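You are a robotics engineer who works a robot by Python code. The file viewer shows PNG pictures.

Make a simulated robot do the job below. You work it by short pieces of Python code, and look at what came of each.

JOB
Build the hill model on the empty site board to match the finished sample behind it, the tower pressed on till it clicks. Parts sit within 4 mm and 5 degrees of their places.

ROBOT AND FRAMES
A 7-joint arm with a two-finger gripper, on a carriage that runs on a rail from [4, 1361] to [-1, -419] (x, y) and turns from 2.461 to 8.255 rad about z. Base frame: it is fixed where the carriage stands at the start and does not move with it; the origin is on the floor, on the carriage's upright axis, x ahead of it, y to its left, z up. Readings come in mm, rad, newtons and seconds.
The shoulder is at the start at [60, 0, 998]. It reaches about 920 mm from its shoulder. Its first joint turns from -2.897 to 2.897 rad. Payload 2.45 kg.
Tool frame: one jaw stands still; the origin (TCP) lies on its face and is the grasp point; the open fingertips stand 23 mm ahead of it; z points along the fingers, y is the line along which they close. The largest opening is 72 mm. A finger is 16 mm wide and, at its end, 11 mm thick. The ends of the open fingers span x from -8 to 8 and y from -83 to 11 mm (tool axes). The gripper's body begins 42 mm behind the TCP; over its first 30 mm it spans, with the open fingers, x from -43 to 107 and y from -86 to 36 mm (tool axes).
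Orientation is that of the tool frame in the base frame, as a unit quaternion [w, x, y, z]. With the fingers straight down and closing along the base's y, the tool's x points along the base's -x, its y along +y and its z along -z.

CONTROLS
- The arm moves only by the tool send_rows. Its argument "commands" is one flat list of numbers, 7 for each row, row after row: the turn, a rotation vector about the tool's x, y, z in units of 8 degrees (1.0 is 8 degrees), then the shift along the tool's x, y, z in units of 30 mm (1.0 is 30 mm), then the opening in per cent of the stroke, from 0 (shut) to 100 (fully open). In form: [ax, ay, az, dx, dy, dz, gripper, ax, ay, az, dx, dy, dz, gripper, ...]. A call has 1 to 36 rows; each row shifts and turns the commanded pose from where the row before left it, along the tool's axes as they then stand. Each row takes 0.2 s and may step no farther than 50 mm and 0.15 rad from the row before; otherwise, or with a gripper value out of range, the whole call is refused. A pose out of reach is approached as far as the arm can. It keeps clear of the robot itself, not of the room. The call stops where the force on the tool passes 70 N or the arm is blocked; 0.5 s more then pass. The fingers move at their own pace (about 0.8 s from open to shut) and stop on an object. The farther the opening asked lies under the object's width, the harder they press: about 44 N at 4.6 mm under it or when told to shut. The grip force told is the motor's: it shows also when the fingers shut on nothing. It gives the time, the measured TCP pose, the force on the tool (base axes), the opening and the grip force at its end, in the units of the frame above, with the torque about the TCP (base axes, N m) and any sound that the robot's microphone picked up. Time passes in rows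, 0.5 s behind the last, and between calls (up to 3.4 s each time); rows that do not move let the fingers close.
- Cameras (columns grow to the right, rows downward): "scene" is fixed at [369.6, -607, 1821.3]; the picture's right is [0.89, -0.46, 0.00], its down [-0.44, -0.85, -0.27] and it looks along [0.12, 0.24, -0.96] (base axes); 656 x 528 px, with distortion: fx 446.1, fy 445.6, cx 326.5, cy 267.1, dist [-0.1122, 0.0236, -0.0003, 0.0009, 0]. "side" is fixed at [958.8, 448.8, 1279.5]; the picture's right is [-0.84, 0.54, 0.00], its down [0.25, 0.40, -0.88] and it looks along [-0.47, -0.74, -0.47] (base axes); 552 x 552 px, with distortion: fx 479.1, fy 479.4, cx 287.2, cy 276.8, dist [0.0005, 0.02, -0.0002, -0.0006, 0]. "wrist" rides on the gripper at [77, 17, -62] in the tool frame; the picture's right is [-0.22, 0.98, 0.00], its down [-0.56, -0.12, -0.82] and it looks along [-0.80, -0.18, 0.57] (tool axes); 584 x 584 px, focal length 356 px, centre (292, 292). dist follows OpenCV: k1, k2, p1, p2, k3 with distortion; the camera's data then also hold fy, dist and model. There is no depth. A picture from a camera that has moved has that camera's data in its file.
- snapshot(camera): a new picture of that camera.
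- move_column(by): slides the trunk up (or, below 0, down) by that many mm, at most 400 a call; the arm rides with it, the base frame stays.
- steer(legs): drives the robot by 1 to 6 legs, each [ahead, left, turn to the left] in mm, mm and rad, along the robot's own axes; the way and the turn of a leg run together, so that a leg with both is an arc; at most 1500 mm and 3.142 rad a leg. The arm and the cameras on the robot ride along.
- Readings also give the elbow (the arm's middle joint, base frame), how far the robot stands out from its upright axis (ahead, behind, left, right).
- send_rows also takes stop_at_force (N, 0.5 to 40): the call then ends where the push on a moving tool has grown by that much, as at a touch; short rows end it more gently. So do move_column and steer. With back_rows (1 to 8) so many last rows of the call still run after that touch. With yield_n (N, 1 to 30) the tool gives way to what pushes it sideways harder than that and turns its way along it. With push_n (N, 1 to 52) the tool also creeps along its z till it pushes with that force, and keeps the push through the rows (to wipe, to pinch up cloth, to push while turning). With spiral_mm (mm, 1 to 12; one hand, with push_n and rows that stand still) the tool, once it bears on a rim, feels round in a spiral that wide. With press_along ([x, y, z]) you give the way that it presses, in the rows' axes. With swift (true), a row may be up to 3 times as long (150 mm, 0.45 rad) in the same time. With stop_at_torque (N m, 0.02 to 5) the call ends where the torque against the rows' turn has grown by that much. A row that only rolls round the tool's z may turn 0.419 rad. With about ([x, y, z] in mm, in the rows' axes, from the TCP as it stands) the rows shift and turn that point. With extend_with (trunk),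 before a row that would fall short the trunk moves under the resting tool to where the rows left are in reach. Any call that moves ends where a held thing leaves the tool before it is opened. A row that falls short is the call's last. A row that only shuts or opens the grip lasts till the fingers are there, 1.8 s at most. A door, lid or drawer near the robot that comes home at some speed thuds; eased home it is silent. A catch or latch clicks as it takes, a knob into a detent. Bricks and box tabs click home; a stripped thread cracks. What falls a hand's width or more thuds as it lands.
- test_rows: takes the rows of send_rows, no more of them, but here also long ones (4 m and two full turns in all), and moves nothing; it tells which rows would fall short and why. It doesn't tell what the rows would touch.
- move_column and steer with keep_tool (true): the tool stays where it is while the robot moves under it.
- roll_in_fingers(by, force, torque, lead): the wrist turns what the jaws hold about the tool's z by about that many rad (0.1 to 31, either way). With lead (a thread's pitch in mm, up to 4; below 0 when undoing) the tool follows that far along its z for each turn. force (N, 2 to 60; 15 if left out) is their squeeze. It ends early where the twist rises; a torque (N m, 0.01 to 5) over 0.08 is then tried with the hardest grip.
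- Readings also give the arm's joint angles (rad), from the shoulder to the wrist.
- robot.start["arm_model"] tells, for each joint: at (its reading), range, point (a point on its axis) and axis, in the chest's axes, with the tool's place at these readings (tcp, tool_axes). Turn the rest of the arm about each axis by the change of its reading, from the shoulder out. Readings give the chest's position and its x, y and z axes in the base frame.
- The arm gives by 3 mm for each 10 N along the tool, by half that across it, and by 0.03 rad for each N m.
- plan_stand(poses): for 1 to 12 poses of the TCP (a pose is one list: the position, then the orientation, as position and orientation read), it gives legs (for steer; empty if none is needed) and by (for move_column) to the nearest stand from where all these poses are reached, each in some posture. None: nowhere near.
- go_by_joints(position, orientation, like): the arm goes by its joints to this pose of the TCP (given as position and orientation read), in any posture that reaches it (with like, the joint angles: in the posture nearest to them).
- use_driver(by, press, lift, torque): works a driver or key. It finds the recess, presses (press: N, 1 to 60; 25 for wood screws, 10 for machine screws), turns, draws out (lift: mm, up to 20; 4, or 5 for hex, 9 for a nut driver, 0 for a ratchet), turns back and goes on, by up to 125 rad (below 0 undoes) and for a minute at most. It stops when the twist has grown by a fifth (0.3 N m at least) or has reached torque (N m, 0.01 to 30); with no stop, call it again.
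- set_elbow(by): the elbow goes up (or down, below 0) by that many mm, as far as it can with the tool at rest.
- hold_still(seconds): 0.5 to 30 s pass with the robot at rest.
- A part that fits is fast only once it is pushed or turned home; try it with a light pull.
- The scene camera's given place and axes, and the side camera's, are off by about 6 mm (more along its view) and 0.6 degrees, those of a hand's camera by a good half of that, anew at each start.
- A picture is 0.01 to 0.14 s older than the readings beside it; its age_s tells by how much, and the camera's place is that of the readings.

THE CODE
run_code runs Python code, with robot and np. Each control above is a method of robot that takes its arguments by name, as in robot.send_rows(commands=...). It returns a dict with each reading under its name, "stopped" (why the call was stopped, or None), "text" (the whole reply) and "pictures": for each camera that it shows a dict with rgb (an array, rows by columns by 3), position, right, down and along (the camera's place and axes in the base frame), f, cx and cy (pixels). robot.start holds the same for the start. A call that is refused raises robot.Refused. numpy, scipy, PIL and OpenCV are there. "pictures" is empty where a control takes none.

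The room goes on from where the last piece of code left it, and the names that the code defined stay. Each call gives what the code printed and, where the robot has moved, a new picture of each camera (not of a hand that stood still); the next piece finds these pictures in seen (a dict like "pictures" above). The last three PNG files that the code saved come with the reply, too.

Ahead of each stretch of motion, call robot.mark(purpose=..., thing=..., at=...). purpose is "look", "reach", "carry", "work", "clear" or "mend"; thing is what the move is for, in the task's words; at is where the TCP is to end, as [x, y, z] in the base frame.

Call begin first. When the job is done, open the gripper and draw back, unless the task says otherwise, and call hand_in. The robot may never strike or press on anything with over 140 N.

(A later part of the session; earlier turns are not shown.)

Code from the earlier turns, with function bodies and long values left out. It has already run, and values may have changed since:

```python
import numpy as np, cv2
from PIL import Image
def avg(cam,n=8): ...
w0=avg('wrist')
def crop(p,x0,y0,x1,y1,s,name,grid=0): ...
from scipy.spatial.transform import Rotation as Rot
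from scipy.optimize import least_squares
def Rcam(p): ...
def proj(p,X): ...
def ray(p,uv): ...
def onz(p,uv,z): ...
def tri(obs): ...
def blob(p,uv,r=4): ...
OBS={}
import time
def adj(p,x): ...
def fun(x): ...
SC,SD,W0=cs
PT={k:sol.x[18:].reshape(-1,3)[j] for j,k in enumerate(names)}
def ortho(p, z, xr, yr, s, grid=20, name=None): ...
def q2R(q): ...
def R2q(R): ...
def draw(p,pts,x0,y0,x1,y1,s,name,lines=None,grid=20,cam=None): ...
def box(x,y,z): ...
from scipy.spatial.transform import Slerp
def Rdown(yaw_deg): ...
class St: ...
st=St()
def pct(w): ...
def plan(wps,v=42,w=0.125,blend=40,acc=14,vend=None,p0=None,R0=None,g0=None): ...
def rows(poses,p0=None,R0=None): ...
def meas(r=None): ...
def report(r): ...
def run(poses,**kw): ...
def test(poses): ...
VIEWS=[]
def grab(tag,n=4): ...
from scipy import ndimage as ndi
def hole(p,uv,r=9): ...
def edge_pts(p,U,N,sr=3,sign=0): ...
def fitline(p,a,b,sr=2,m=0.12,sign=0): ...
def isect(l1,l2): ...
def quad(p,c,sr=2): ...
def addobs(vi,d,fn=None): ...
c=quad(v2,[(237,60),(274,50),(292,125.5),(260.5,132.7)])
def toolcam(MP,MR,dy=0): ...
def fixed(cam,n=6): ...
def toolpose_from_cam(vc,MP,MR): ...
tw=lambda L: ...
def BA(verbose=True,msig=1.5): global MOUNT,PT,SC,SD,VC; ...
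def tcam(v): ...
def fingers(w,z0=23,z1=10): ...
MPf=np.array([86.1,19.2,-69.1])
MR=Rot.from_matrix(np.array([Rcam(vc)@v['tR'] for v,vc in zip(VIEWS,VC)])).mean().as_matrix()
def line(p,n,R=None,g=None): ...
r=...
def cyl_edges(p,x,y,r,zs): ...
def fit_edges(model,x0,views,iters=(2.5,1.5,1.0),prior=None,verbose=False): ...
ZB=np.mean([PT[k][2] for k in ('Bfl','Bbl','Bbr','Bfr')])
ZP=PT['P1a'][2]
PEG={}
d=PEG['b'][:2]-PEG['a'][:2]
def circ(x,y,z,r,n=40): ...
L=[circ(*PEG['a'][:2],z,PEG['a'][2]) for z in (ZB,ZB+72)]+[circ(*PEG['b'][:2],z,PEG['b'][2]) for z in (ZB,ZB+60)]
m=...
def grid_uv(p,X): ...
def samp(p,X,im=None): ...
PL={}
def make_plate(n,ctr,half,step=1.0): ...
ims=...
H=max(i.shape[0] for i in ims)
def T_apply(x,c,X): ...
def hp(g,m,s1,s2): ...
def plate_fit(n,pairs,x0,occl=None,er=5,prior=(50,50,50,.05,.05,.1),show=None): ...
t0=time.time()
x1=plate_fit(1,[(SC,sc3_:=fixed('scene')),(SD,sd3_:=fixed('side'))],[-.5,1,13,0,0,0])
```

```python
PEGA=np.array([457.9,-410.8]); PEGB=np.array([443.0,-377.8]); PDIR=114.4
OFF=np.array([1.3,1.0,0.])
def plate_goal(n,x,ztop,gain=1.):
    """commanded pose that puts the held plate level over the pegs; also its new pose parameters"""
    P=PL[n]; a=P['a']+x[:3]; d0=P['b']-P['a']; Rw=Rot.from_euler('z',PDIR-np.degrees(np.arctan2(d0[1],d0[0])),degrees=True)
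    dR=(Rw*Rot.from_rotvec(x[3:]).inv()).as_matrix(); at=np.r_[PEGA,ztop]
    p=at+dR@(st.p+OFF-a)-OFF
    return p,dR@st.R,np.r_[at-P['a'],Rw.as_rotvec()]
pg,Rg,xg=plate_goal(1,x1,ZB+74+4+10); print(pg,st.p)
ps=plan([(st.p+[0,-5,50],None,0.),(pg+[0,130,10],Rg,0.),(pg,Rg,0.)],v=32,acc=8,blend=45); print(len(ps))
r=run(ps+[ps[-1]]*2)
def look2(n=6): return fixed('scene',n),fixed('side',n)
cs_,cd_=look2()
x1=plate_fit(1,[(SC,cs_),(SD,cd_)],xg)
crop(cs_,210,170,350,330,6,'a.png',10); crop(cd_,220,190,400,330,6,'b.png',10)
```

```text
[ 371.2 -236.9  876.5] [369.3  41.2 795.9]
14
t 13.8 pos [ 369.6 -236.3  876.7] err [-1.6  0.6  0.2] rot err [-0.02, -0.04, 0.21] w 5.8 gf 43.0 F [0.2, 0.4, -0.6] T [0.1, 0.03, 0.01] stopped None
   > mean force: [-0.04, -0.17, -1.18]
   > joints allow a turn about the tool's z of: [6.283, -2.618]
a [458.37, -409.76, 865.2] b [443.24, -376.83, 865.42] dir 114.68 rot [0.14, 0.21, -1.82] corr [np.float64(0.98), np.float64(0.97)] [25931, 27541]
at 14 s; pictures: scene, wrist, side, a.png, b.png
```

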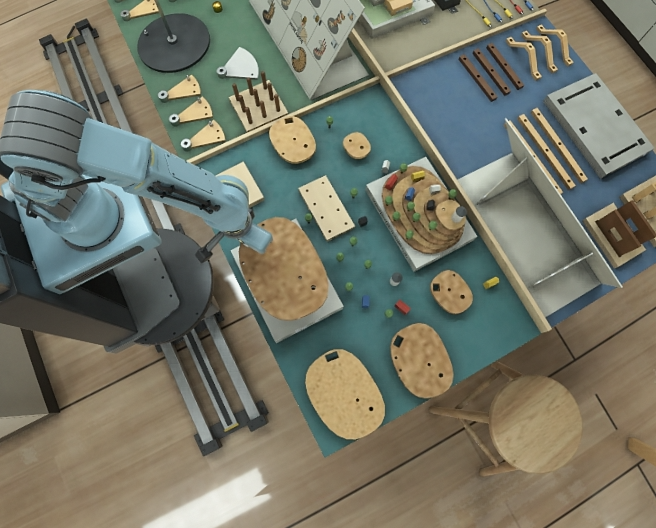

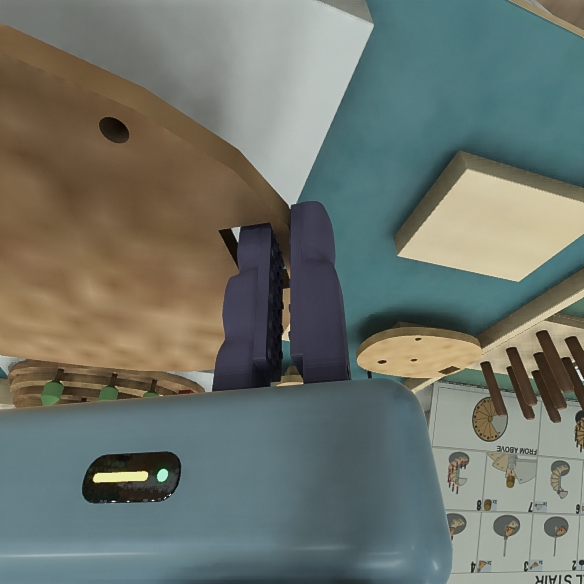

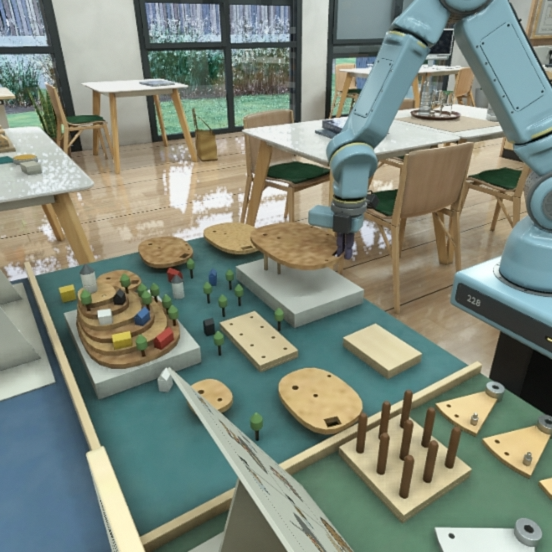

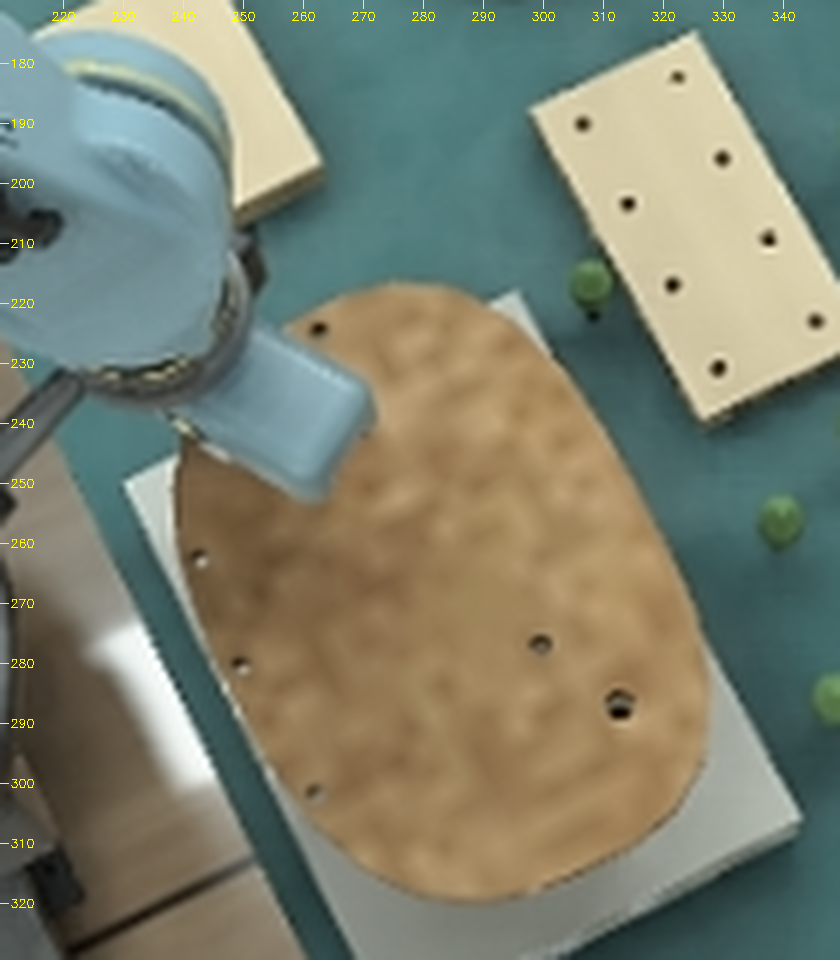

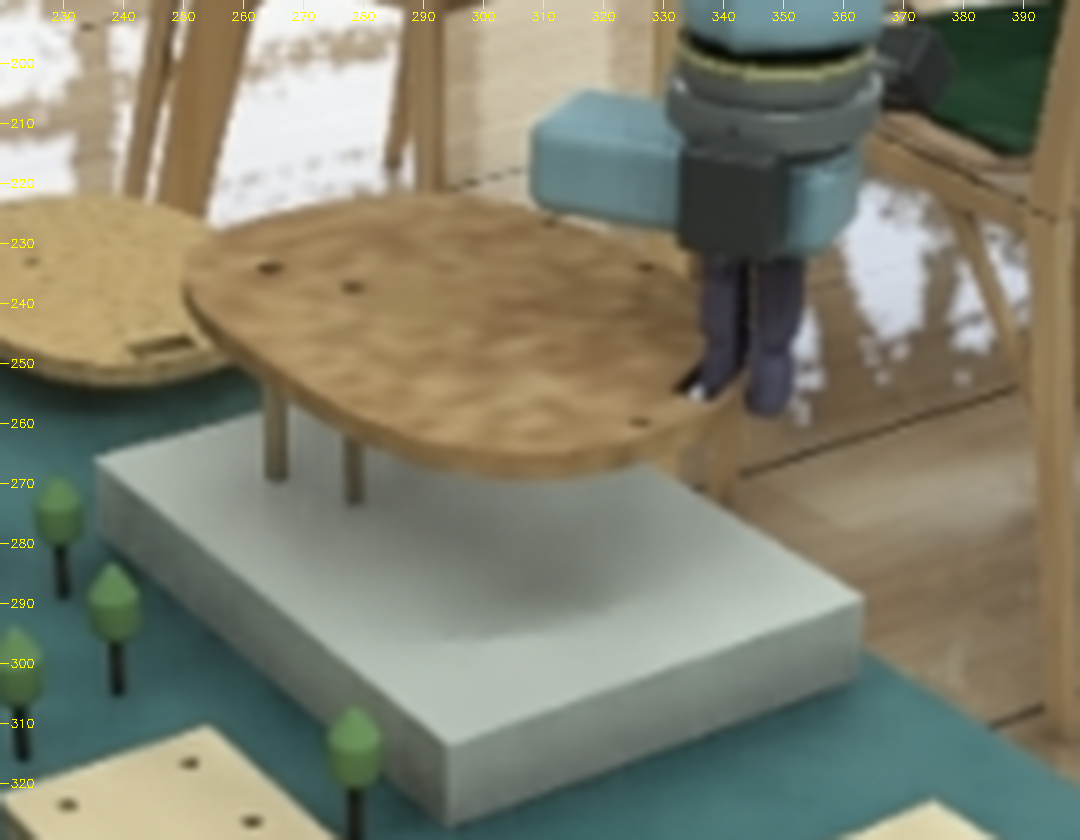

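```python
pg,Rg,xg=plate_goal(1,x1,ZB+74+1.5+10)
ps=[(pg,Rg,0.)]+[(pg-[0,0,2.*i],Rg,0.) for i in range(1,5)]
r=run(ps+[ps[-1]]*2,stop_at_force=3)
cs_,cd_=look2()
x1=plate_fit(1,[(SC,cs_),(SD,cd_)],xg-[0,0,8,0,0,0])
crop(cs_,280,260,340,310,14,'a.png',10); crop(cd_,240,215,320,280,12,'b.png',10)
```

```text
t 15.3 pos [ 371.6 -236.8  868.3] err [0. 0. 0.] rot err [0.0, 0.0, 0.0] w 5.8 gf 42.5 F [-0.4, 0.8, -1.1] T [0.09, 0.04, -0.03] stopped stopped in row 5: the force on the tool changed by as much as was asked; the commanded pose now lies on the row's line, as far along as the tool got
   > joints allow a turn about the tool's z of: [6.283, -2.618]
   > stopped in row 5: the force on the tool changed by as much as was asked; the commanded pose now lies on the row's line, as far along as the tool got
a [457.81, -411.3, 857.92] b [442.92, -378.25, 857.83] dir 114.25 rot [-0.15, -0.34, -2.25] corr [np.float64(0.99), np.float64(0.97)] [25956, 27632]
at 15 s; pictures: scene, wrist, side, a.png, b.png
```

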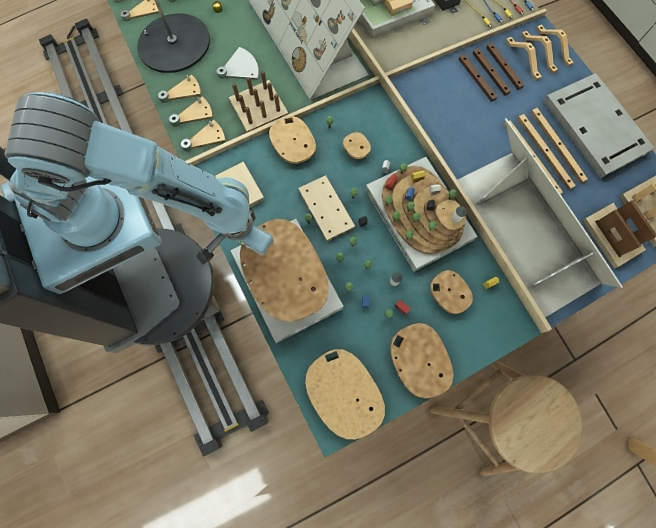

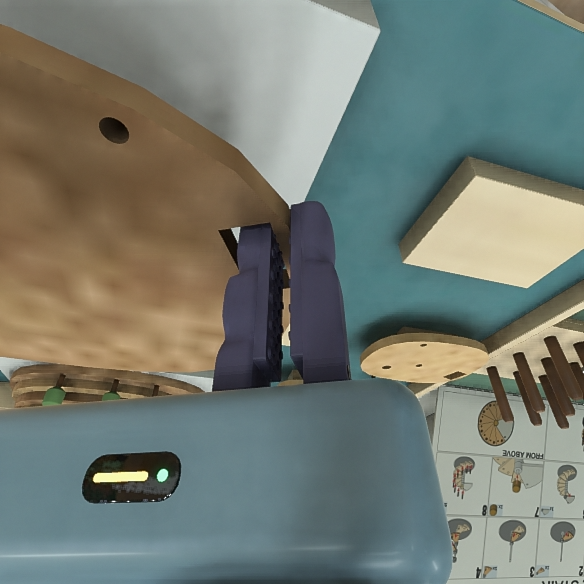

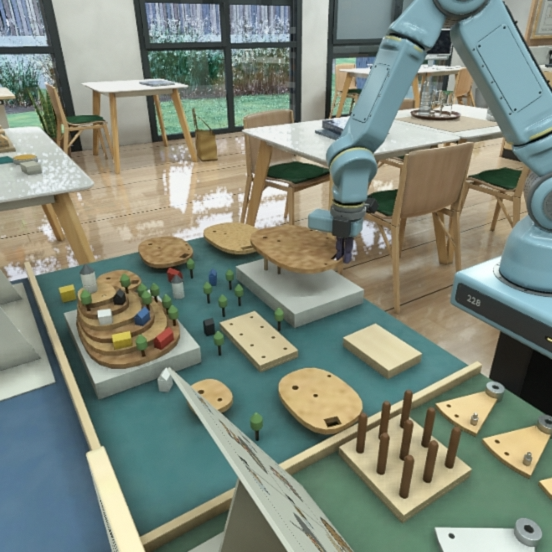

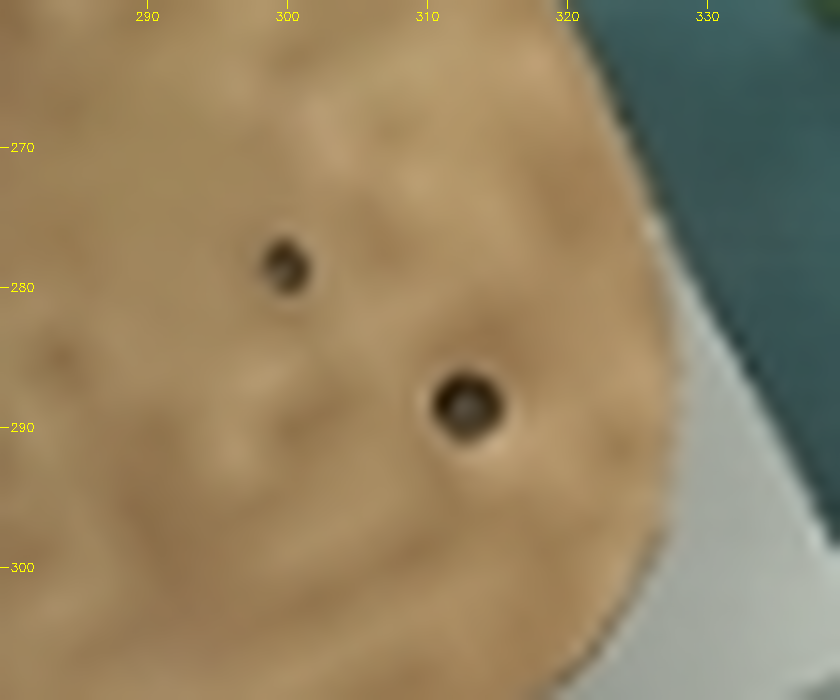

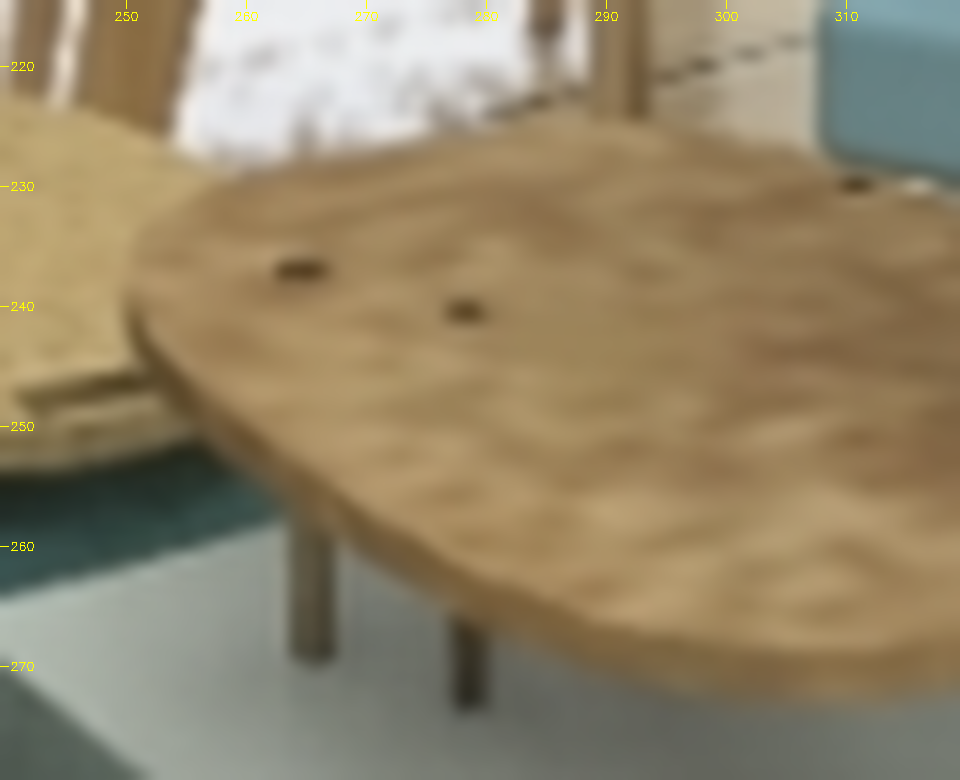

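```python
st.p=np.r_[pg[:2],868.5]; st.R=Rg
import re
def run(poses,**kw):
    for i in range(0,len(poses),36):
        ch=poses[i:i+36]
        r=robot.send_rows(commands=rows(ch),**kw); st.last=r
        if r['stopped']:
            m=re.search(r'row (\d+)',r['stopped']); p,R=meas(r)
            if m and "on the row's line" in r['stopped']:
                k=int(m.group(1))-1; a=st.p if k==0 else ch[k-1][0]; b=ch[k][0]; d=b-a; L=np.linalg.norm(d)
                st.p=a+d/L*((p-a)@d/L) if L>1e-6 else a.copy(); st.R=ch[k][1]; st.g=ch[k][2]
            else: st.p,st.R=p,R; st.g=ch[-1][2]
            report(r); return r
        st.p,st.R,st.g=ch[-1][0].copy(),ch[-1][1].copy(),ch[-1][2]
    report(r); return r
pg,Rg,xg=plate_goal(1,x1,x1[2]+ZP-3); print(pg-st.p)
zend=ZB+12.8; drop=(xg[2]+ZP)-zend
ps=[(pg,Rg,0.)]+[(pg-[0,0,d],Rg,0.) for d in np.linspace(0,drop,17)[1:]]
r=run(ps+[ps[-1]]*2,stop_at_force=4)
cs_,cd_=look2()
x1=plate_fit(1,[(SC,cs_),(SD,cd_)],xg+[0,0,st.p[2]-pg[2],0,0,0])
crop(cd_,225,215,375,330,8,'b.png',10)
```

```text
[-0.3  0.3 -2. ]
t 19.3 pos [ 370.4 -238.1  800.8] err [-0.9 -0.9 -0.3] rot err [-0.17, -0.08, -0.01] w 5.8 gf 42.8 F [0.1, -0.1, 0.2] T [0.09, 0.03, -0.01] stopped None
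   > mean force: [-0.66, 0.04, -0.93]
   > joints allow a turn about the tool's z of: [5.76, -2.793]
a [457.66, -411.14, 789.32] b [442.65, -378.14, 789.36] dir 114.45 rot [-0.14, 0.13, -2.05] corr [np.float64(0.94), np.float64(0.89)] [25765, 26864]
at 19 s; pictures: scene, wrist, side, b.png
```

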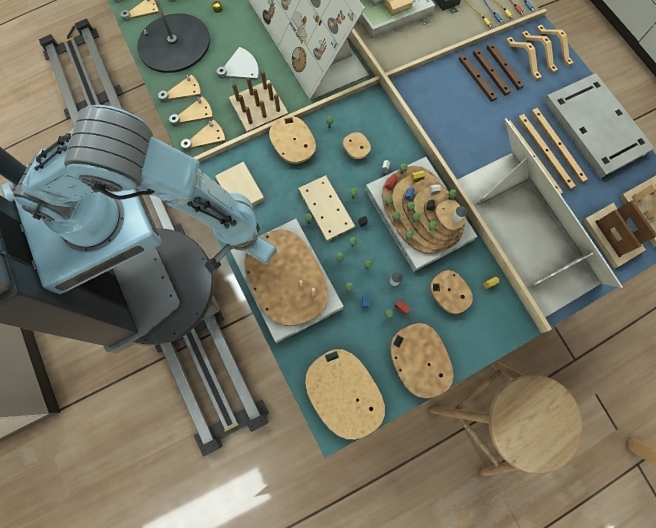

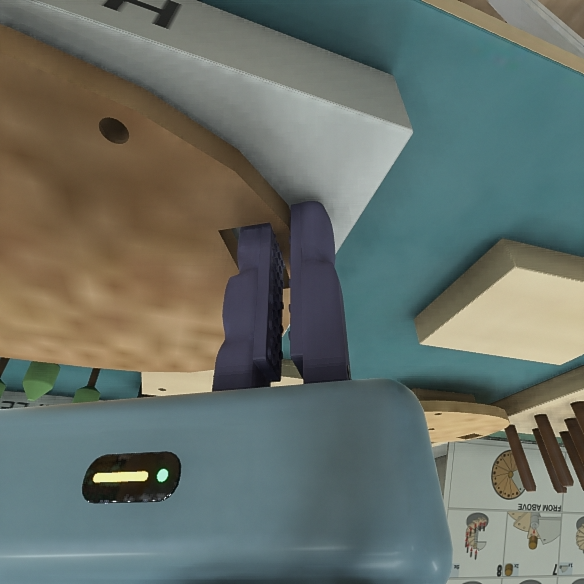

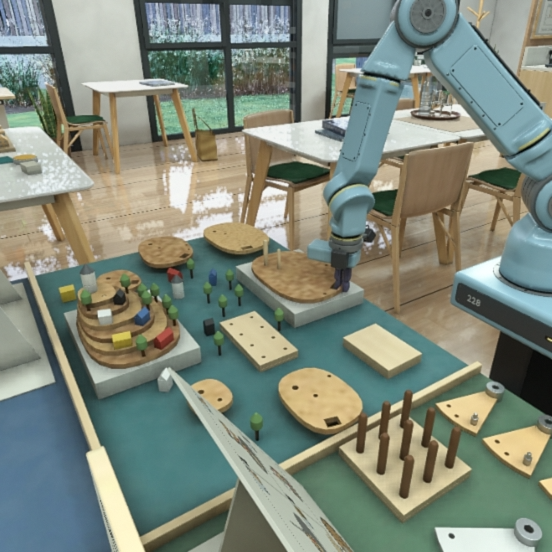

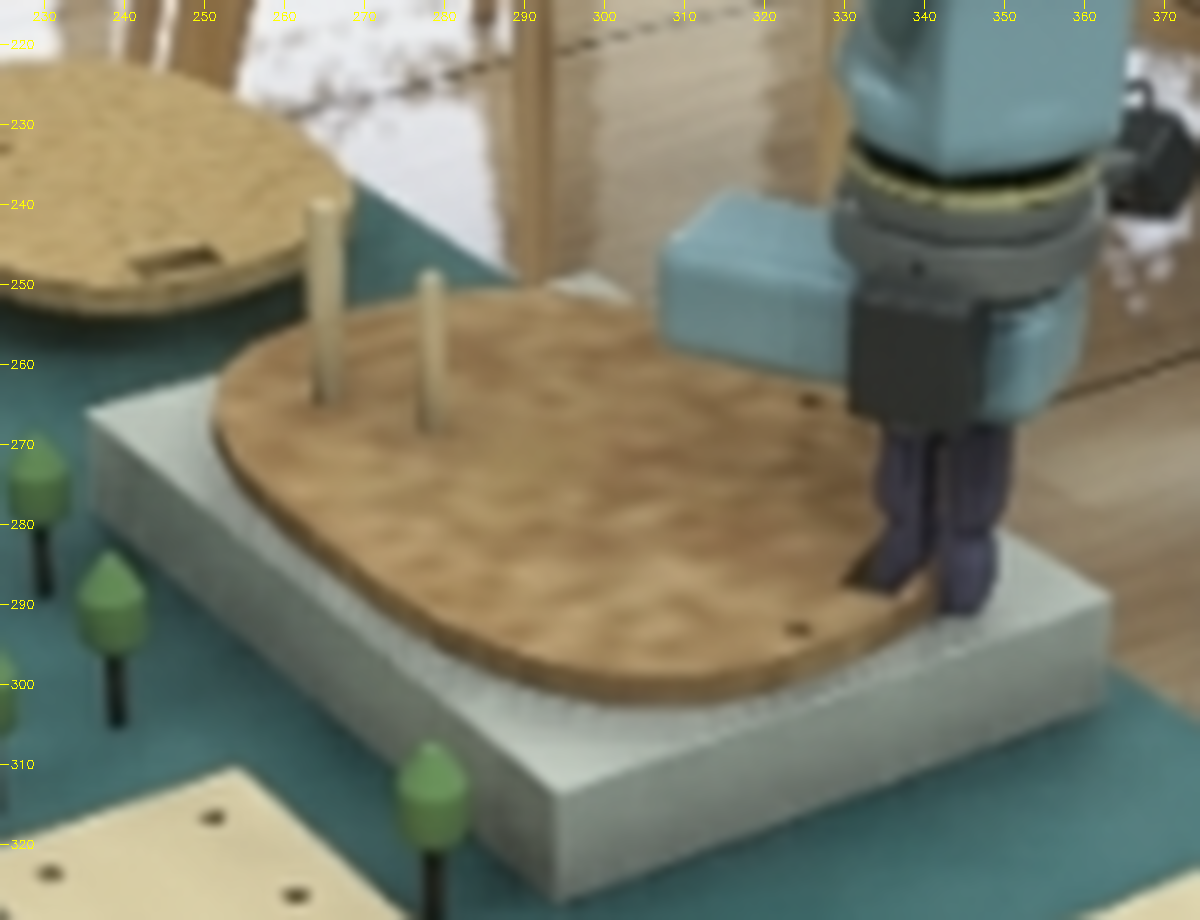

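```python
for k in ('Sfl','Sbl','Sbr','Bfl','Bbl','Bbr'): print(k,PT[k])
SH=np.mean([PT['S'+k]-PT['B'+k] for k in ('fl','bl','br')],0); print(SH)
Wq=onz(VC[2],c,ZP); PL[1]['win']=Wq
def nominal(n):
    P=PL[n]; d0=P['b']-P['a']; return np.r_[np.r_[PEGA,ZB+10*n]-P['a'],0,0,np.radians(PDIR)-np.arctan2(d0[1],d0[0])]
def nom(n,X): return T_apply(nominal(n),PL[n]['a'],np.array(X))
L=[nom(1,np.vstack([Wq,Wq[:1]]))+SH]; pts=[]
for k in PT:
    if k[0]=='P' and k[2]=='t':
        X=nom(int(k[1]),PT[k])+SH; L+=[np.array([X,X+[0,0,40]])]; pts+=[X,X+[0,0,40]]
for n in range(1,7):
    P=PL[n]; m=ndi.binary_fill_holes(ndi.binary_closing(P['mask'],iterations=1)); cnt=max(cv2.findContours(m.astype(np.uint8),0,1)[0],key=len); h=cv2.convexHull(cnt)[:,0]
    P['out']=P['X'][h[:,1],h[:,0]]; L.append(nom(n,np.vstack([P['out'],P['out'][:1]]))+SH)
draw(SD,pts,60,255,205,385,8,'a.png',L,10)
draw(SC,pts,365,150,480,270,9,'b.png',L,10)
draw(VC[1],pts,140,320,295,400,8,'c.png',L,10)
```

```text
Sfl [ 709.6 -216.4  776.7]
Sbl [ 888.1 -216.6  776.8]
Sbr [ 888.2 -465.7  776.7]
Bfl [ 329.2 -214.7  776.8]
Bbl [ 509.1 -214.9  776.8]
Bbr [ 508.5 -464.8  776.6]
[379.7  -1.5  -0. ]
at 19 s; pictures: a.png, b.png, c.png
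```

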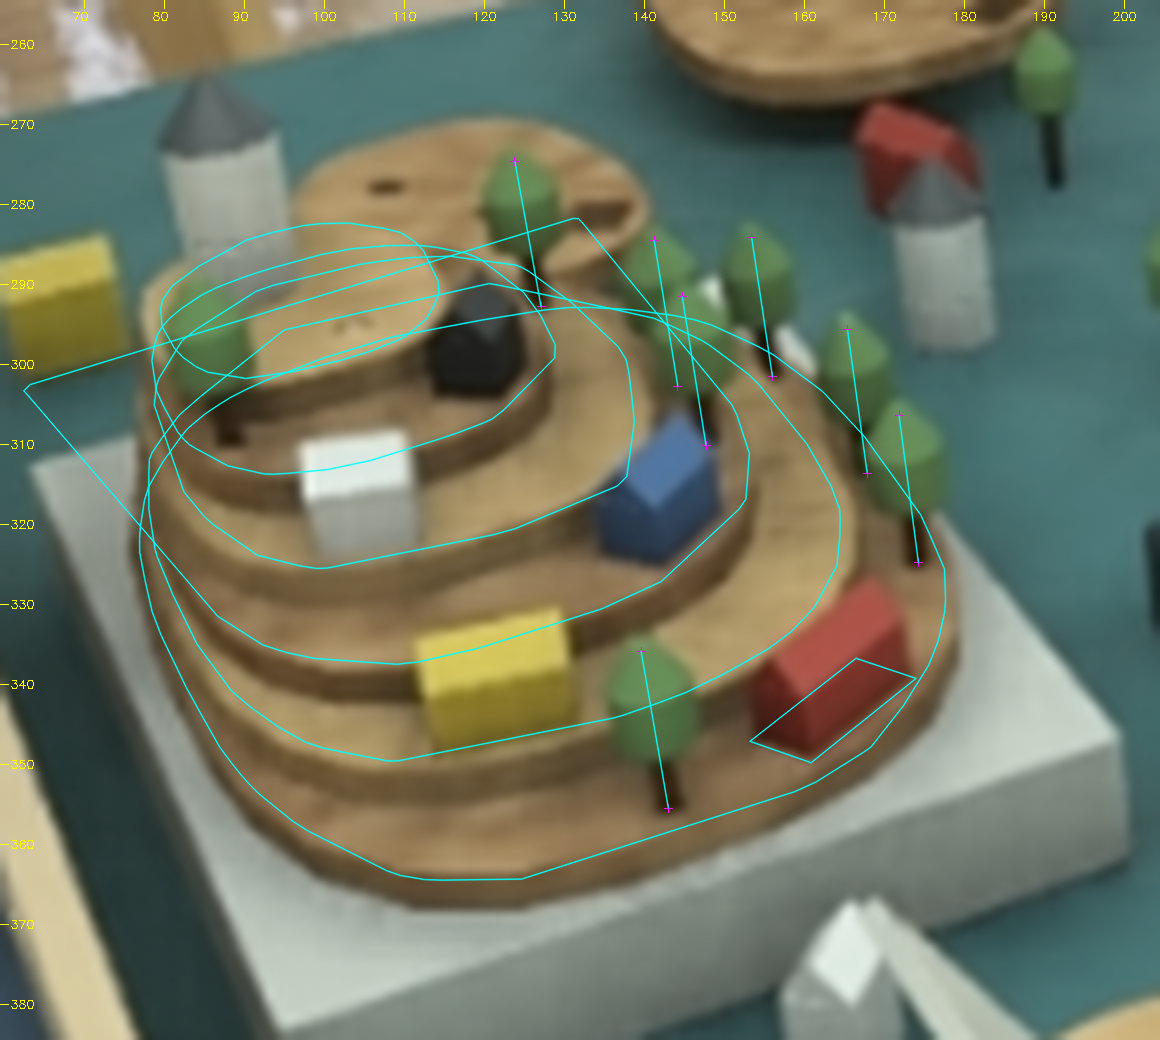

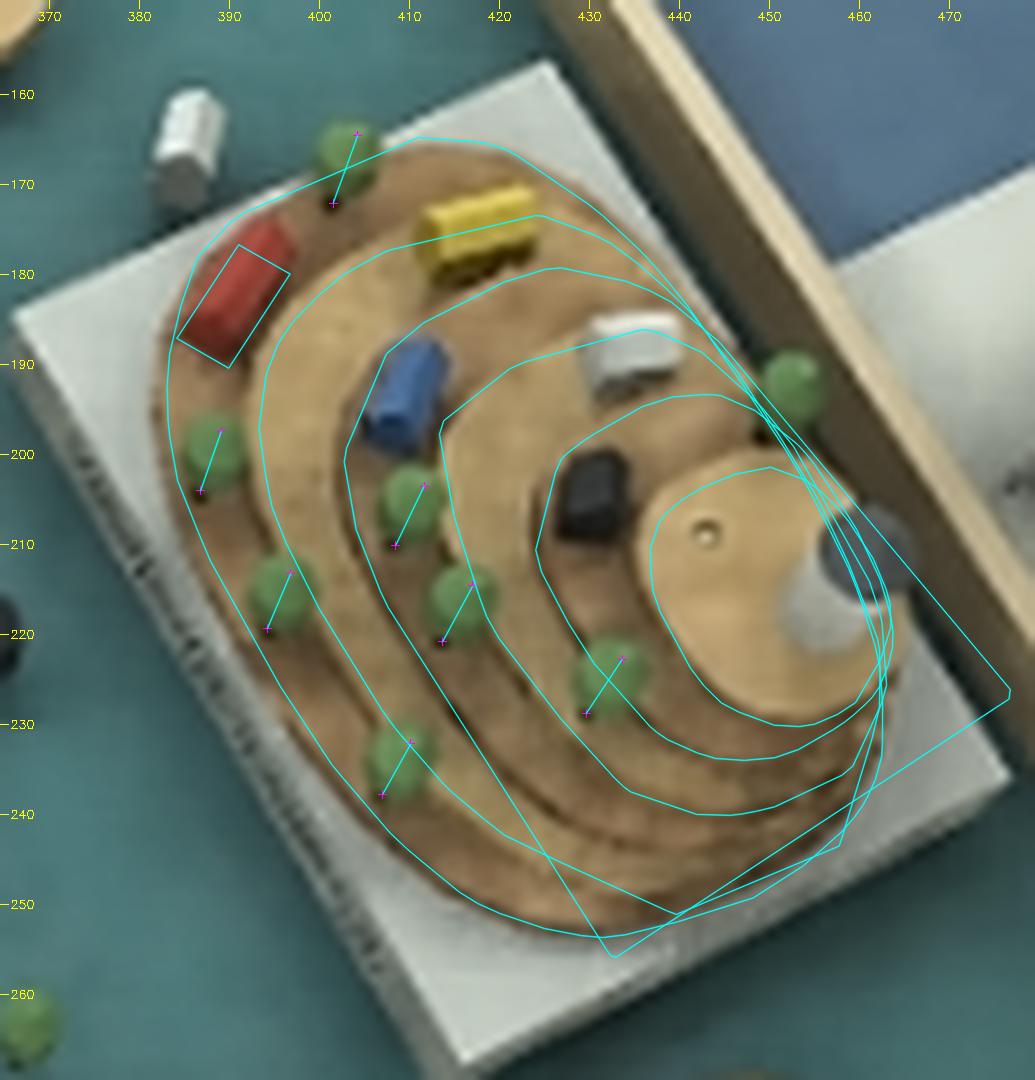

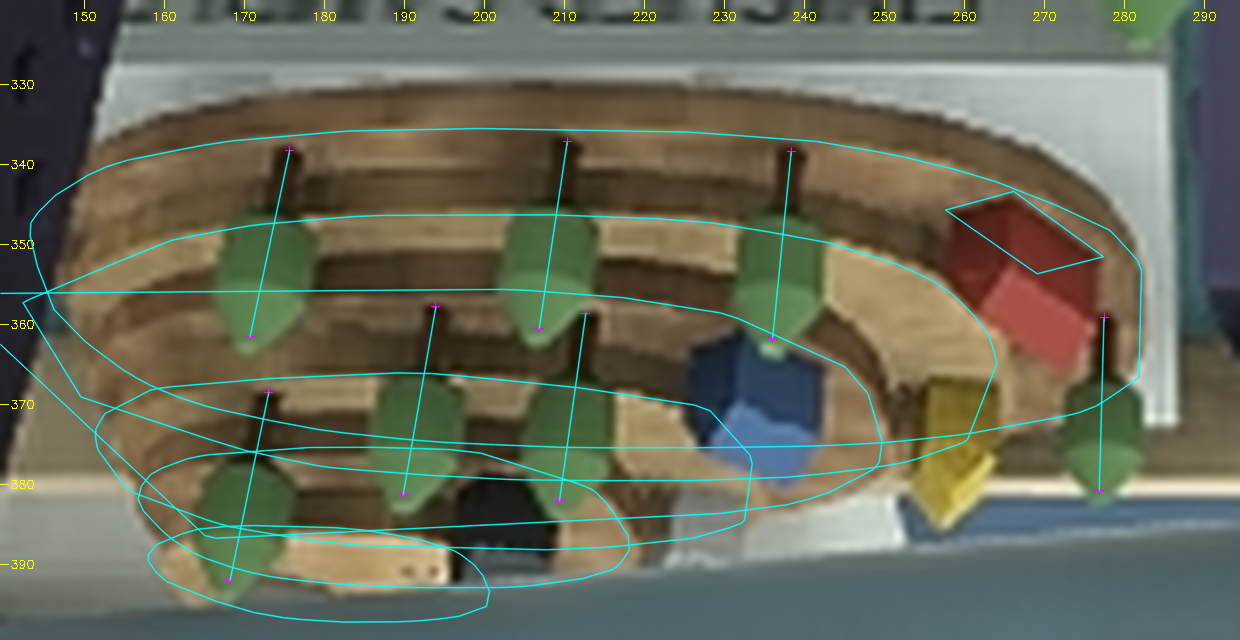

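```python
for n in (2,3): PL[n]['mask']&=PL[n]['X'][...,1]>-744
def wcam(v):
    R=v['tR']; return adj(v,np.r_[R@MOUNT[:3],R@MOUNT[3:]])
def rect(cx,cy,ang,L,W,z):
    u=np.array([np.cos(ang),np.sin(ang),0]); w=np.array([-u[1],u[0],0]); c=np.array([cx,cy,z])
    return np.array([c+s*u*L/2+t*w*W/2 for s,t in ((-1,-1),(1,-1),(1,1),(-1,1))])
def seg(a,b,n=12,m=.15): return a+np.linspace(m,1-m,n)[:,None]*(b-a)
def sides(C,idx=range(4),n=12): return [seg(C[i],C[(i+1)%len(C)],n) for i in idx]
WIN={}
for n,x0,vs in ((2,(431,-556,-6,31,17),[SC,VC[0]]),(3,(583.5,-598,35,27,17),[SC,VC[0]]),(4,(617,49.5,-18,23,17),[SC,SD]),(5,(729,-528,63,19,17),[SC])):
    x0=np.array(x0,float); x0[2]=np.radians(x0[2])
    x=fit_edges(lambda x,p:sides(rect(*x,ZP)),x0,vs,(2,1.5,1,1)); WIN[n]=x; print(n,x[:2],np.degrees(x[2]).round(1),x[3:])
robot.mark(purpose='clear',thing='largest hill layer',at=[float(st.p[0]),float(st.p[1]),850.])
p=st.p+st.R[:,1]*1.6
r=run([(st.p,st.R,pct(10.3)),(p,st.R,pct(10.3))]+[(p+[0,0,z],st.R,pct(10.3)) for z in (5,14)])
def grip_pose(n,s=0.,g=2.0,rim=5.5):
    x=WIN[n]; R=Rdown(np.degrees(x[2])); return np.r_[x[:2],ZP]+R[:,1]*(8.5+rim+g)+R[:,0]*s,R
G2,R2=grip_pose(2); print(G2)
robot.mark(purpose='reach',thing='second hill layer',at=[float(G2[0]),float(G2[1]),782.])
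r=run(plan([(st.p+[0,0,50],None,None),((385,-450,868),Rdown(5),None),(G2+[0,0,85]-OFF,R2,None),(G2+[0,0,53]-OFF,R2,None)],blend=45))
v=grab('pre2'); vw=wcam(v)
draw(vw,[],150,60,370,300,5,'a.png',[np.vstack([rect(*WIN[2],ZP)]*2)],10)
```

```text
2 [ 429.5 -555.2] -6.8 [29.  16.5]
3 [ 582.9 -596.9] 33.2 [25.4 16.1]
4 [619.9  49.9] -16.2 [21.5 16.2]
5 [ 729.4 -528. ] 61.9 [18.2 16.4]
t 20.8 pos [ 369.1 -236.4  814.3] err [-1.3 -0.6 -0.8] rot err [-0.17, -0.08, -0.01] w 10.2 gf 0.1 F [0.0, -0.8, 1.0] T [-0.03, 0.0, -0.03] stopped None
   > joints allow a turn about the tool's z of: [6.283, -2.793]
[ 431.4 -539.3  771.1]
t 23.7 pos [ 429.9 -540.4  822.9] err [-0.2 -0.1 -1.2] rot err [0.0, 0.0, -0.05] w 10.2 gf 0.1 F [-0.6, 0.1, 0.5] T [0.0, 0.02, 0.0] stopped None
   > joints allow a turn about the tool's z of: [5.585, -2.269]
at 24 s; pictures: scene, wrist, side, a.png
```

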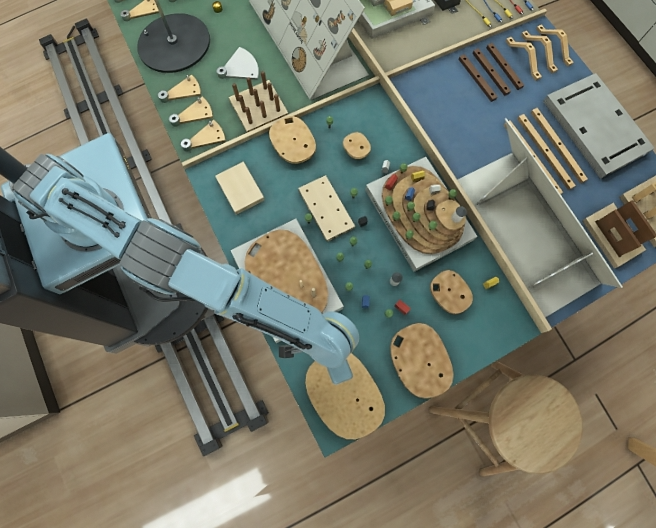

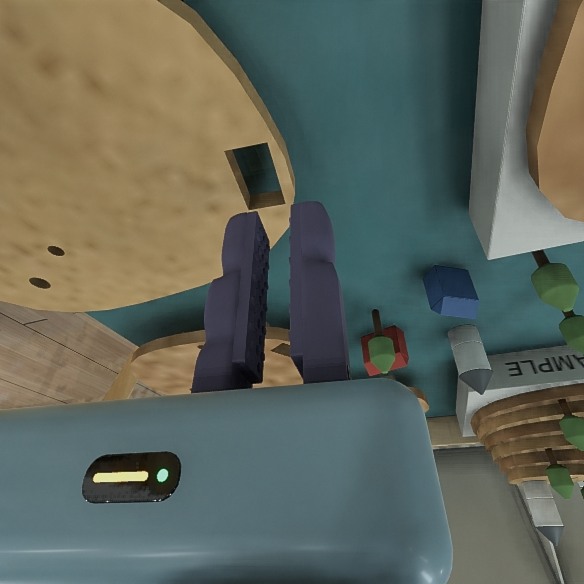

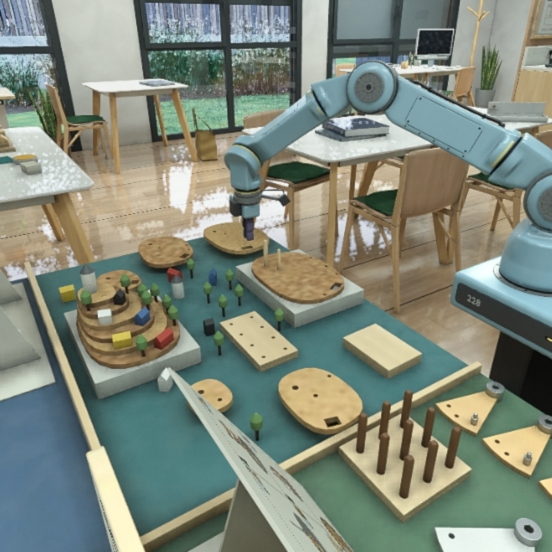

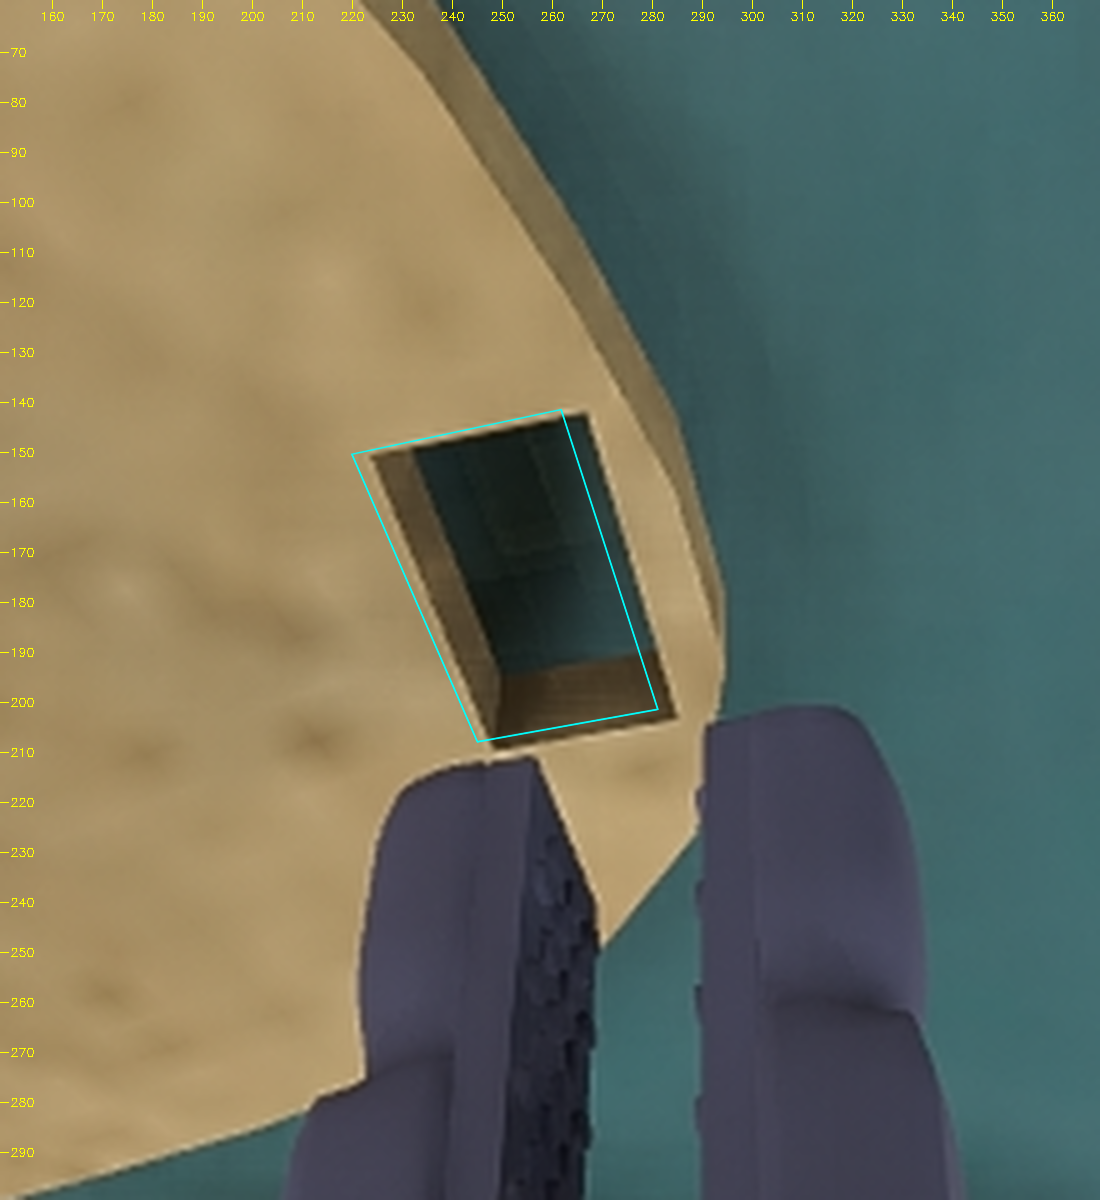

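```python
vi=len(VIEWS)+1
addobs(vi,{'P2a':(39.5,283),'P2b':(56,250.7)},14)
la=fitline(v,(478,212),(490,255)); lb=fitline(v,(495,258),(580,246.5)); addobs(vi,{'Bbr':isect(la,lb)}); print(OBS['Bbr'][vi])
def register(v,obs,sp=.9,sr=.002):
    w=wcam(v); X=np.array([o[0] for o in obs]); U=np.array([o[1] for o in obs])
    s=least_squares(lambda x:np.r_[((proj(adj(w,x),X)-U)/.35).ravel(),x[:3]/sp,x[3:]/sr],np.zeros(6),loss='soft_l1')
    print('reg',s.x[:3],np.degrees(s.x[3:]).round(2).tolist(),'res',(s.fun[:-6]*.35).round(1).tolist()); return adj(w,s.x)
def where(vw):
    tp,tR=toolpose_from_cam(vw,MPf,MR); print('TCP seen',tp,'minus cmd',tp-st.p,'rot',np.degrees(Rot.from_matrix(tR@st.R.T).as_rotvec()).round(2).tolist()); return tp,tR
vw=register(v,[(PT[k],OBS[k][vi]) for k in ('P2a','P2b','Bbr')]); tp,tR=where(vw)
def win_fit(n,vw,sr=(6,3,1.5,1),idx=range(4)):
    x=fit_edges(lambda x,p:sides(rect(*x,ZP),idx,20),WIN[n],[vw],sr,verbose=True); print(x[:2],np.degrees(x[2]).round(2),x[3:].round(2).tolist()); return x
cq=onz(vw,quad(v,[(223.6,151),(267,142),(285,203),(248,209.5)]),ZP)
def q2win(cq):
    u=(cq[3]-cq[0]+cq[2]-cq[1])/2; w=(cq[1]-cq[0]+cq[2]-cq[3])/2
    return np.array([*cq.mean(0)[:2],np.arctan2(u[1],u[0]),np.linalg.norm(u),np.linalg.norm(w)])
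WIN[2]=q2win(cq); print(WIN[2][:2],np.degrees(WIN[2][2]),WIN[2][3:].round(2).tolist())
def winview(vw,n,name='a.png',ext=30):
    x=WIN[n]; s=14; a=np.arange(ext,-ext,-1/s); b=np.arange(-20,22,1/s); u=np.array([np.cos(x[2]),np.sin(x[2]),0]); w=np.array([-u[1],u[0],0])
    X=np.r_[x[:2],ZP]+a[:,None,None]*u+b[None,:,None]*w; im=np.clip(samp(vw,X)*1.2,0,255).astype(np.uint8).copy()
    for k in range(-25,26,5):
        Y=int((ext-k)*s); cv2.line(im,(0,Y),(10,Y),(255,255,0),1); cv2.putText(im,str(k),(12,Y+4),0,.4,(255,255,0),1)
    for k in range(-18,22,2):
        Xx=int((k+20)*s); cv2.line(im,(Xx,0),(Xx,10),(255,255,0),1); cv2.putText(im,str(k),(Xx-8,22),0,.35,(255,255,0),1)
    Xx=int((x[4]/2+5.5+20)*s); cv2.line(im,(Xx,0),(Xx,im.shape[0]),(0,255,255),1)
    Image.fromarray(im).save(name)
winview(vw,2)
```

```text
[493.7 258.5]
reg [ 0.5 -3.6 -1.5] [0.06, -0.01, -0.11] res [0.2, 0.1, -0.1, -0.4, -0.1, 0.1]
TCP seen [ 432.2 -542.2  821.6] minus cmd [ 2.2 -1.8 -2.6] rot [0.07, 0.15, 0.01]
[ 429.9 -557. ] -7.533115876713033 [29.47, 16.69]
at 24 s; pictures: a.png
```

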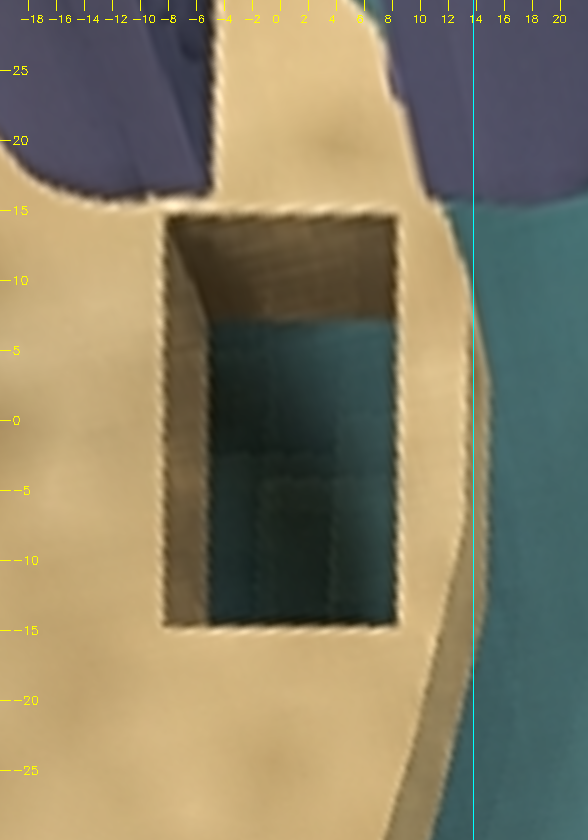

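```python
cq_uv=quad(v,[(223.6,151),(267,142),(285,203),(248,209.5)])
addobs(vi,dict(zip(['PW2a','PW2b','PW2c','PW2d'],cq_uv)))
c0=quad(w0,proj(VC[0],cq),1.5); print(c0-proj(VC[0],cq)); addobs(2,dict(zip(['PW2a','PW2b','PW2c','PW2d'],c0)))
lc=fitline(v,(457,372),(457,415)); 
VIEWS_all=VIEWS
BA(False)
for k in ['P2a','P2b','Bbr','Bbl','Bfl','PW2a','PW2b','PW2c','PW2d','P1a','P3a','P5a']: print(k,PT[k],{i:np.round(proj(([SC,SD]+VC)[i],PT[k])[0]-uv,1).tolist() for i,uv in OBS[k].items()})
print([t['tag'] for t in VIEWS])
tp,tR=where(VC[-1]); w2=q2win(onz(VC[-1],cq_uv,PT['P2a'][2])); print(w2[:2],np.degrees(w2[2]),w2[3:].round(2).tolist())
print('window in tool',tR.T@(np.r_[w2[:2],PT['P2a'][2]]-tp))
```

```text
[[ 0.9 -0.6]
 [ 0.9 -0. ]
 [ 0.9 -0.8]
 [ 1.2 -0.3]]
0 [ 6.5 -1.  -9.2] [-0.63, -0.4, -0.47]
1 [-1.7  0.2  1.6] [-0.33, 0.2, -0.45]
2 [-0.3 -0.3  0.6] [0.03, -0.0, 0.0]
3 [0.3 1.  0.3] [0.03, 0.02, 0.08]
4 [0.1 0.9 0.4] [0.02, -0.05, 0.04]
5 [-0.7 -0.5 -0.6] [0.01, 0.05, -0.03]
6 [-0. -0. -0.] [-0.0, -0.0, 0.0]
7 [0. 0. 0.] [-0.0, 0.0, -0.0]
8 [ 0.4 -0.6 -1.3] [-0.13, 0.01, -0.32]
9 [ 7.4  4.6 -5.5] [-0.0, 0.01, 0.26]
cost 41.51558118196671
P2a [ 453.6 -699.1  771.3] {0: [-0.0, 0.2], 1: [0.1, -0.1], 2: [0.1, -0.1], 8: [0.0, 0.1]}
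P2b [ 436.2 -667.4  771.4] {0: [0.1, 0.1], 1: [0.0, 0.2], 2: [0.3, -0.0], 8: [-0.1, 0.0]}
Bbr [ 509.6 -463.   777. ] {0: [-0.2, -0.1], 1: [0.2, -0.3], 3: [0.1, 0.1], 8: [-0.2, 0.0]}
Bbl [ 510.4 -213.4  777.1] {0: [-0.1, -0.1], 1: [-0.4, 0.2], 2: [0.3, -0.2], 3: [-0.0, 0.1]}
Bfl [ 330.5 -213.4  777. ] {0: [0.1, 0.0], 1: [0.7, -0.0], 2: [0.0, 0.1], 3: [-0.0, -0.1]}
PW2a [ 415.6 -561.   771.4] {8: [0.0, -0.0], 2: [-0.1, 0.4]}
PW2b [ 417.9 -544.4  771.4] {8: [0.0, 0.0], 2: [-0.1, -0.1]}
PW2c [ 447.  -548.3  771.4] {8: [0.0, -0.1], 2: [-0.2, 0.6]}
PW2d [ 444.9 -564.9  771.4] {8: [0.1, -0.0], 2: [-0.5, 0.1]}
P1a [ 464.5 -128.5  771.4] {0: [-0.2, -0.0], 1: [-0.0, -0.0], 2: [-0.0, 0.0], 3: [-0.0, 0.0]}
P3a [ 632.5 -710.   771.4] {0: [0.0, 0.0], 1: [0.0, 0.0], 2: [0.0, -0.1]}
P5a [ 775.3 -576.4  771.4] {0: [-0.0, 0.1], 1: [-0.0, 0.0], 2: [0.1, 0.1]}
['start', 'way1', 'way2', 'pre1', 'grip1', 'lift1', 'pre2']
TCP seen [ 433.7 -539.7  821.8] minus cmd [ 3.6  0.7 -2.3] rot [-0.12, 0.18, -0.19]
[ 431.4 -554.7] -7.729275565079494 [29.49, 16.72]
window in tool [  0.3 -15.   50.5]
at 24 s; pictures: none, as the robot has not moved
```

```python
# freeze the world frame as it now stands
ZB=np.mean([PT[k][2] for k in ('Bfl','Bbl','Bbr','Bfr')]); ZP=np.mean([PT[k][2] for k in PT if k[0]=='P']); print(ZB,ZP)
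for n,zt,vs in (('a',848,[VC[1],SD,SC]),('b',835,[VC[1],VC[0],SD,SC])):
    m=lambda x,p:cyl_edges(p,x[0],x[1],x[2],np.linspace(ZB+5,zt-6,25))
    PEG[n]=fit_edges(m,PEG[n]+[1.2,1.5,0],vs,(2,1.5,1)); print(n,PEG[n].round(2).tolist())
d=PEG['b'][:2]-PEG['a'][:2]; print(np.linalg.norm(d),np.degrees(np.arctan2(d[1],d[0])))
for n,cc,hh in ((1,(423,-61),(92,122)),(2,(415,-641),(85,110)),(3,(611,-661),(72,92)),(4,(603,-7),(60,73)),(5,(758,-555),(52,60)),(6,(747,-101),(40,46))): make_plate(n,cc,hh)
for n in (2,3): PL[n]['mask']&=PL[n]['X'][...,1]>-742
WIN[1]=q2win(onz(VC[2],c,ZP)); WIN[2]=w2
for n in (3,4,5): WIN[n][:2]+=[1.2,1.5]
MR=Rot.from_matrix(np.array([Rcam(VC[i])@VIEWS[i]['tR'] for i in (0,1,2,3,6)])).mean().as_matrix(); TC=toolcam(MPf,MR)
def take_plate(name,d,dyaw,at,depth=12):
    """d: wanted shift in the tool's axes down to the plate's top"""
    R=Rot.from_euler('z',dyaw,degrees=True).as_matrix()@st.R
    p=st.p+st.R[:,0]*d[0]+st.R[:,1]*d[1]; top=p-[0,0,d[2]-23]; h=d[2]-23
    ps=[(st.p+(top+[0,0,5]-st.p)*f,R,st.g) for f in ((.35,.8,1.) if h>12 else (1.,))]
    ps+=[(top-[0,0,z],R,st.g) for z in (-1,3,8,depth)]
    r=run(ps,stop_at_force=8)
    if r['stopped']: return False
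    q=st.p-st.R[:,1]*1.3
    run([(q,st.R,pct(5)),(q,st.R,0.),(q,st.R,0.)])
    robot.mark(purpose='carry',thing=name,at=at)
    return True
ok=take_plate('second hill layer',(-1.0,0.2,51.3),-0.7,[425.,-262.,800.])
if ok:
    r=run([(st.p+[0,0,z],st.R,0.) for z in (3,9,18,28,36,40)])
    cs_,cd_=look2(); x2=plate_fit(2,[(SC,cs_),(SD,cd_)],[0,0,39,0,0,0])
```

```text
777.0217283040928 771.3995013139539
a [459.3, -409.27, 4.95]
b [444.58, -376.53, 3.4]
35.890924911167076 114.21371026354905
t 25.8 pos [ 430.5 -540.2  782.5] err [-0.6  0.1 -1.3] rot err [0.01, 0.11, 0.2] w 10.2 gf 0.0 F [0.6, -0.6, 0.6] T [-0.01, 0.0, 0.01] stopped None
   > joints allow a turn about the tool's z of: [5.061, -2.269]
t 26.9 pos [ 430.6 -541.   783.4] err [-0.3  0.5 -0.4] rot err [0.01, 0.11, 0.2] w 4.7 gf 41.6 F [-0.1, -0.2, 0.3] T [0.01, 0.02, 0.02] stopped None
   > mean force: [-0.34, -0.19, 0.3]
   > joints allow a turn about the tool's z of: [5.061, -2.269]
t 28.4 pos [ 430.5 -541.5  822.5] err [-0.4  0.  -1.3] rot err [0.01, 0.11, 0.31] w 4.7 gf 42.5 F [-0.1, -0.3, -0.6] T [0.07, -0.02, 0.0] stopped None
   > joints allow a turn about the tool's z of: [5.585, -2.269]
a [452.87, -698.25, 809.63] b [435.57, -666.47, 809.58] dir 118.56 rot [1.19, -2.64, -0.18] corr [np.float64(0.96), np.float64(0.36)] [16228, 13998]
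at 28 s; pictures: scene, wrist, side
```

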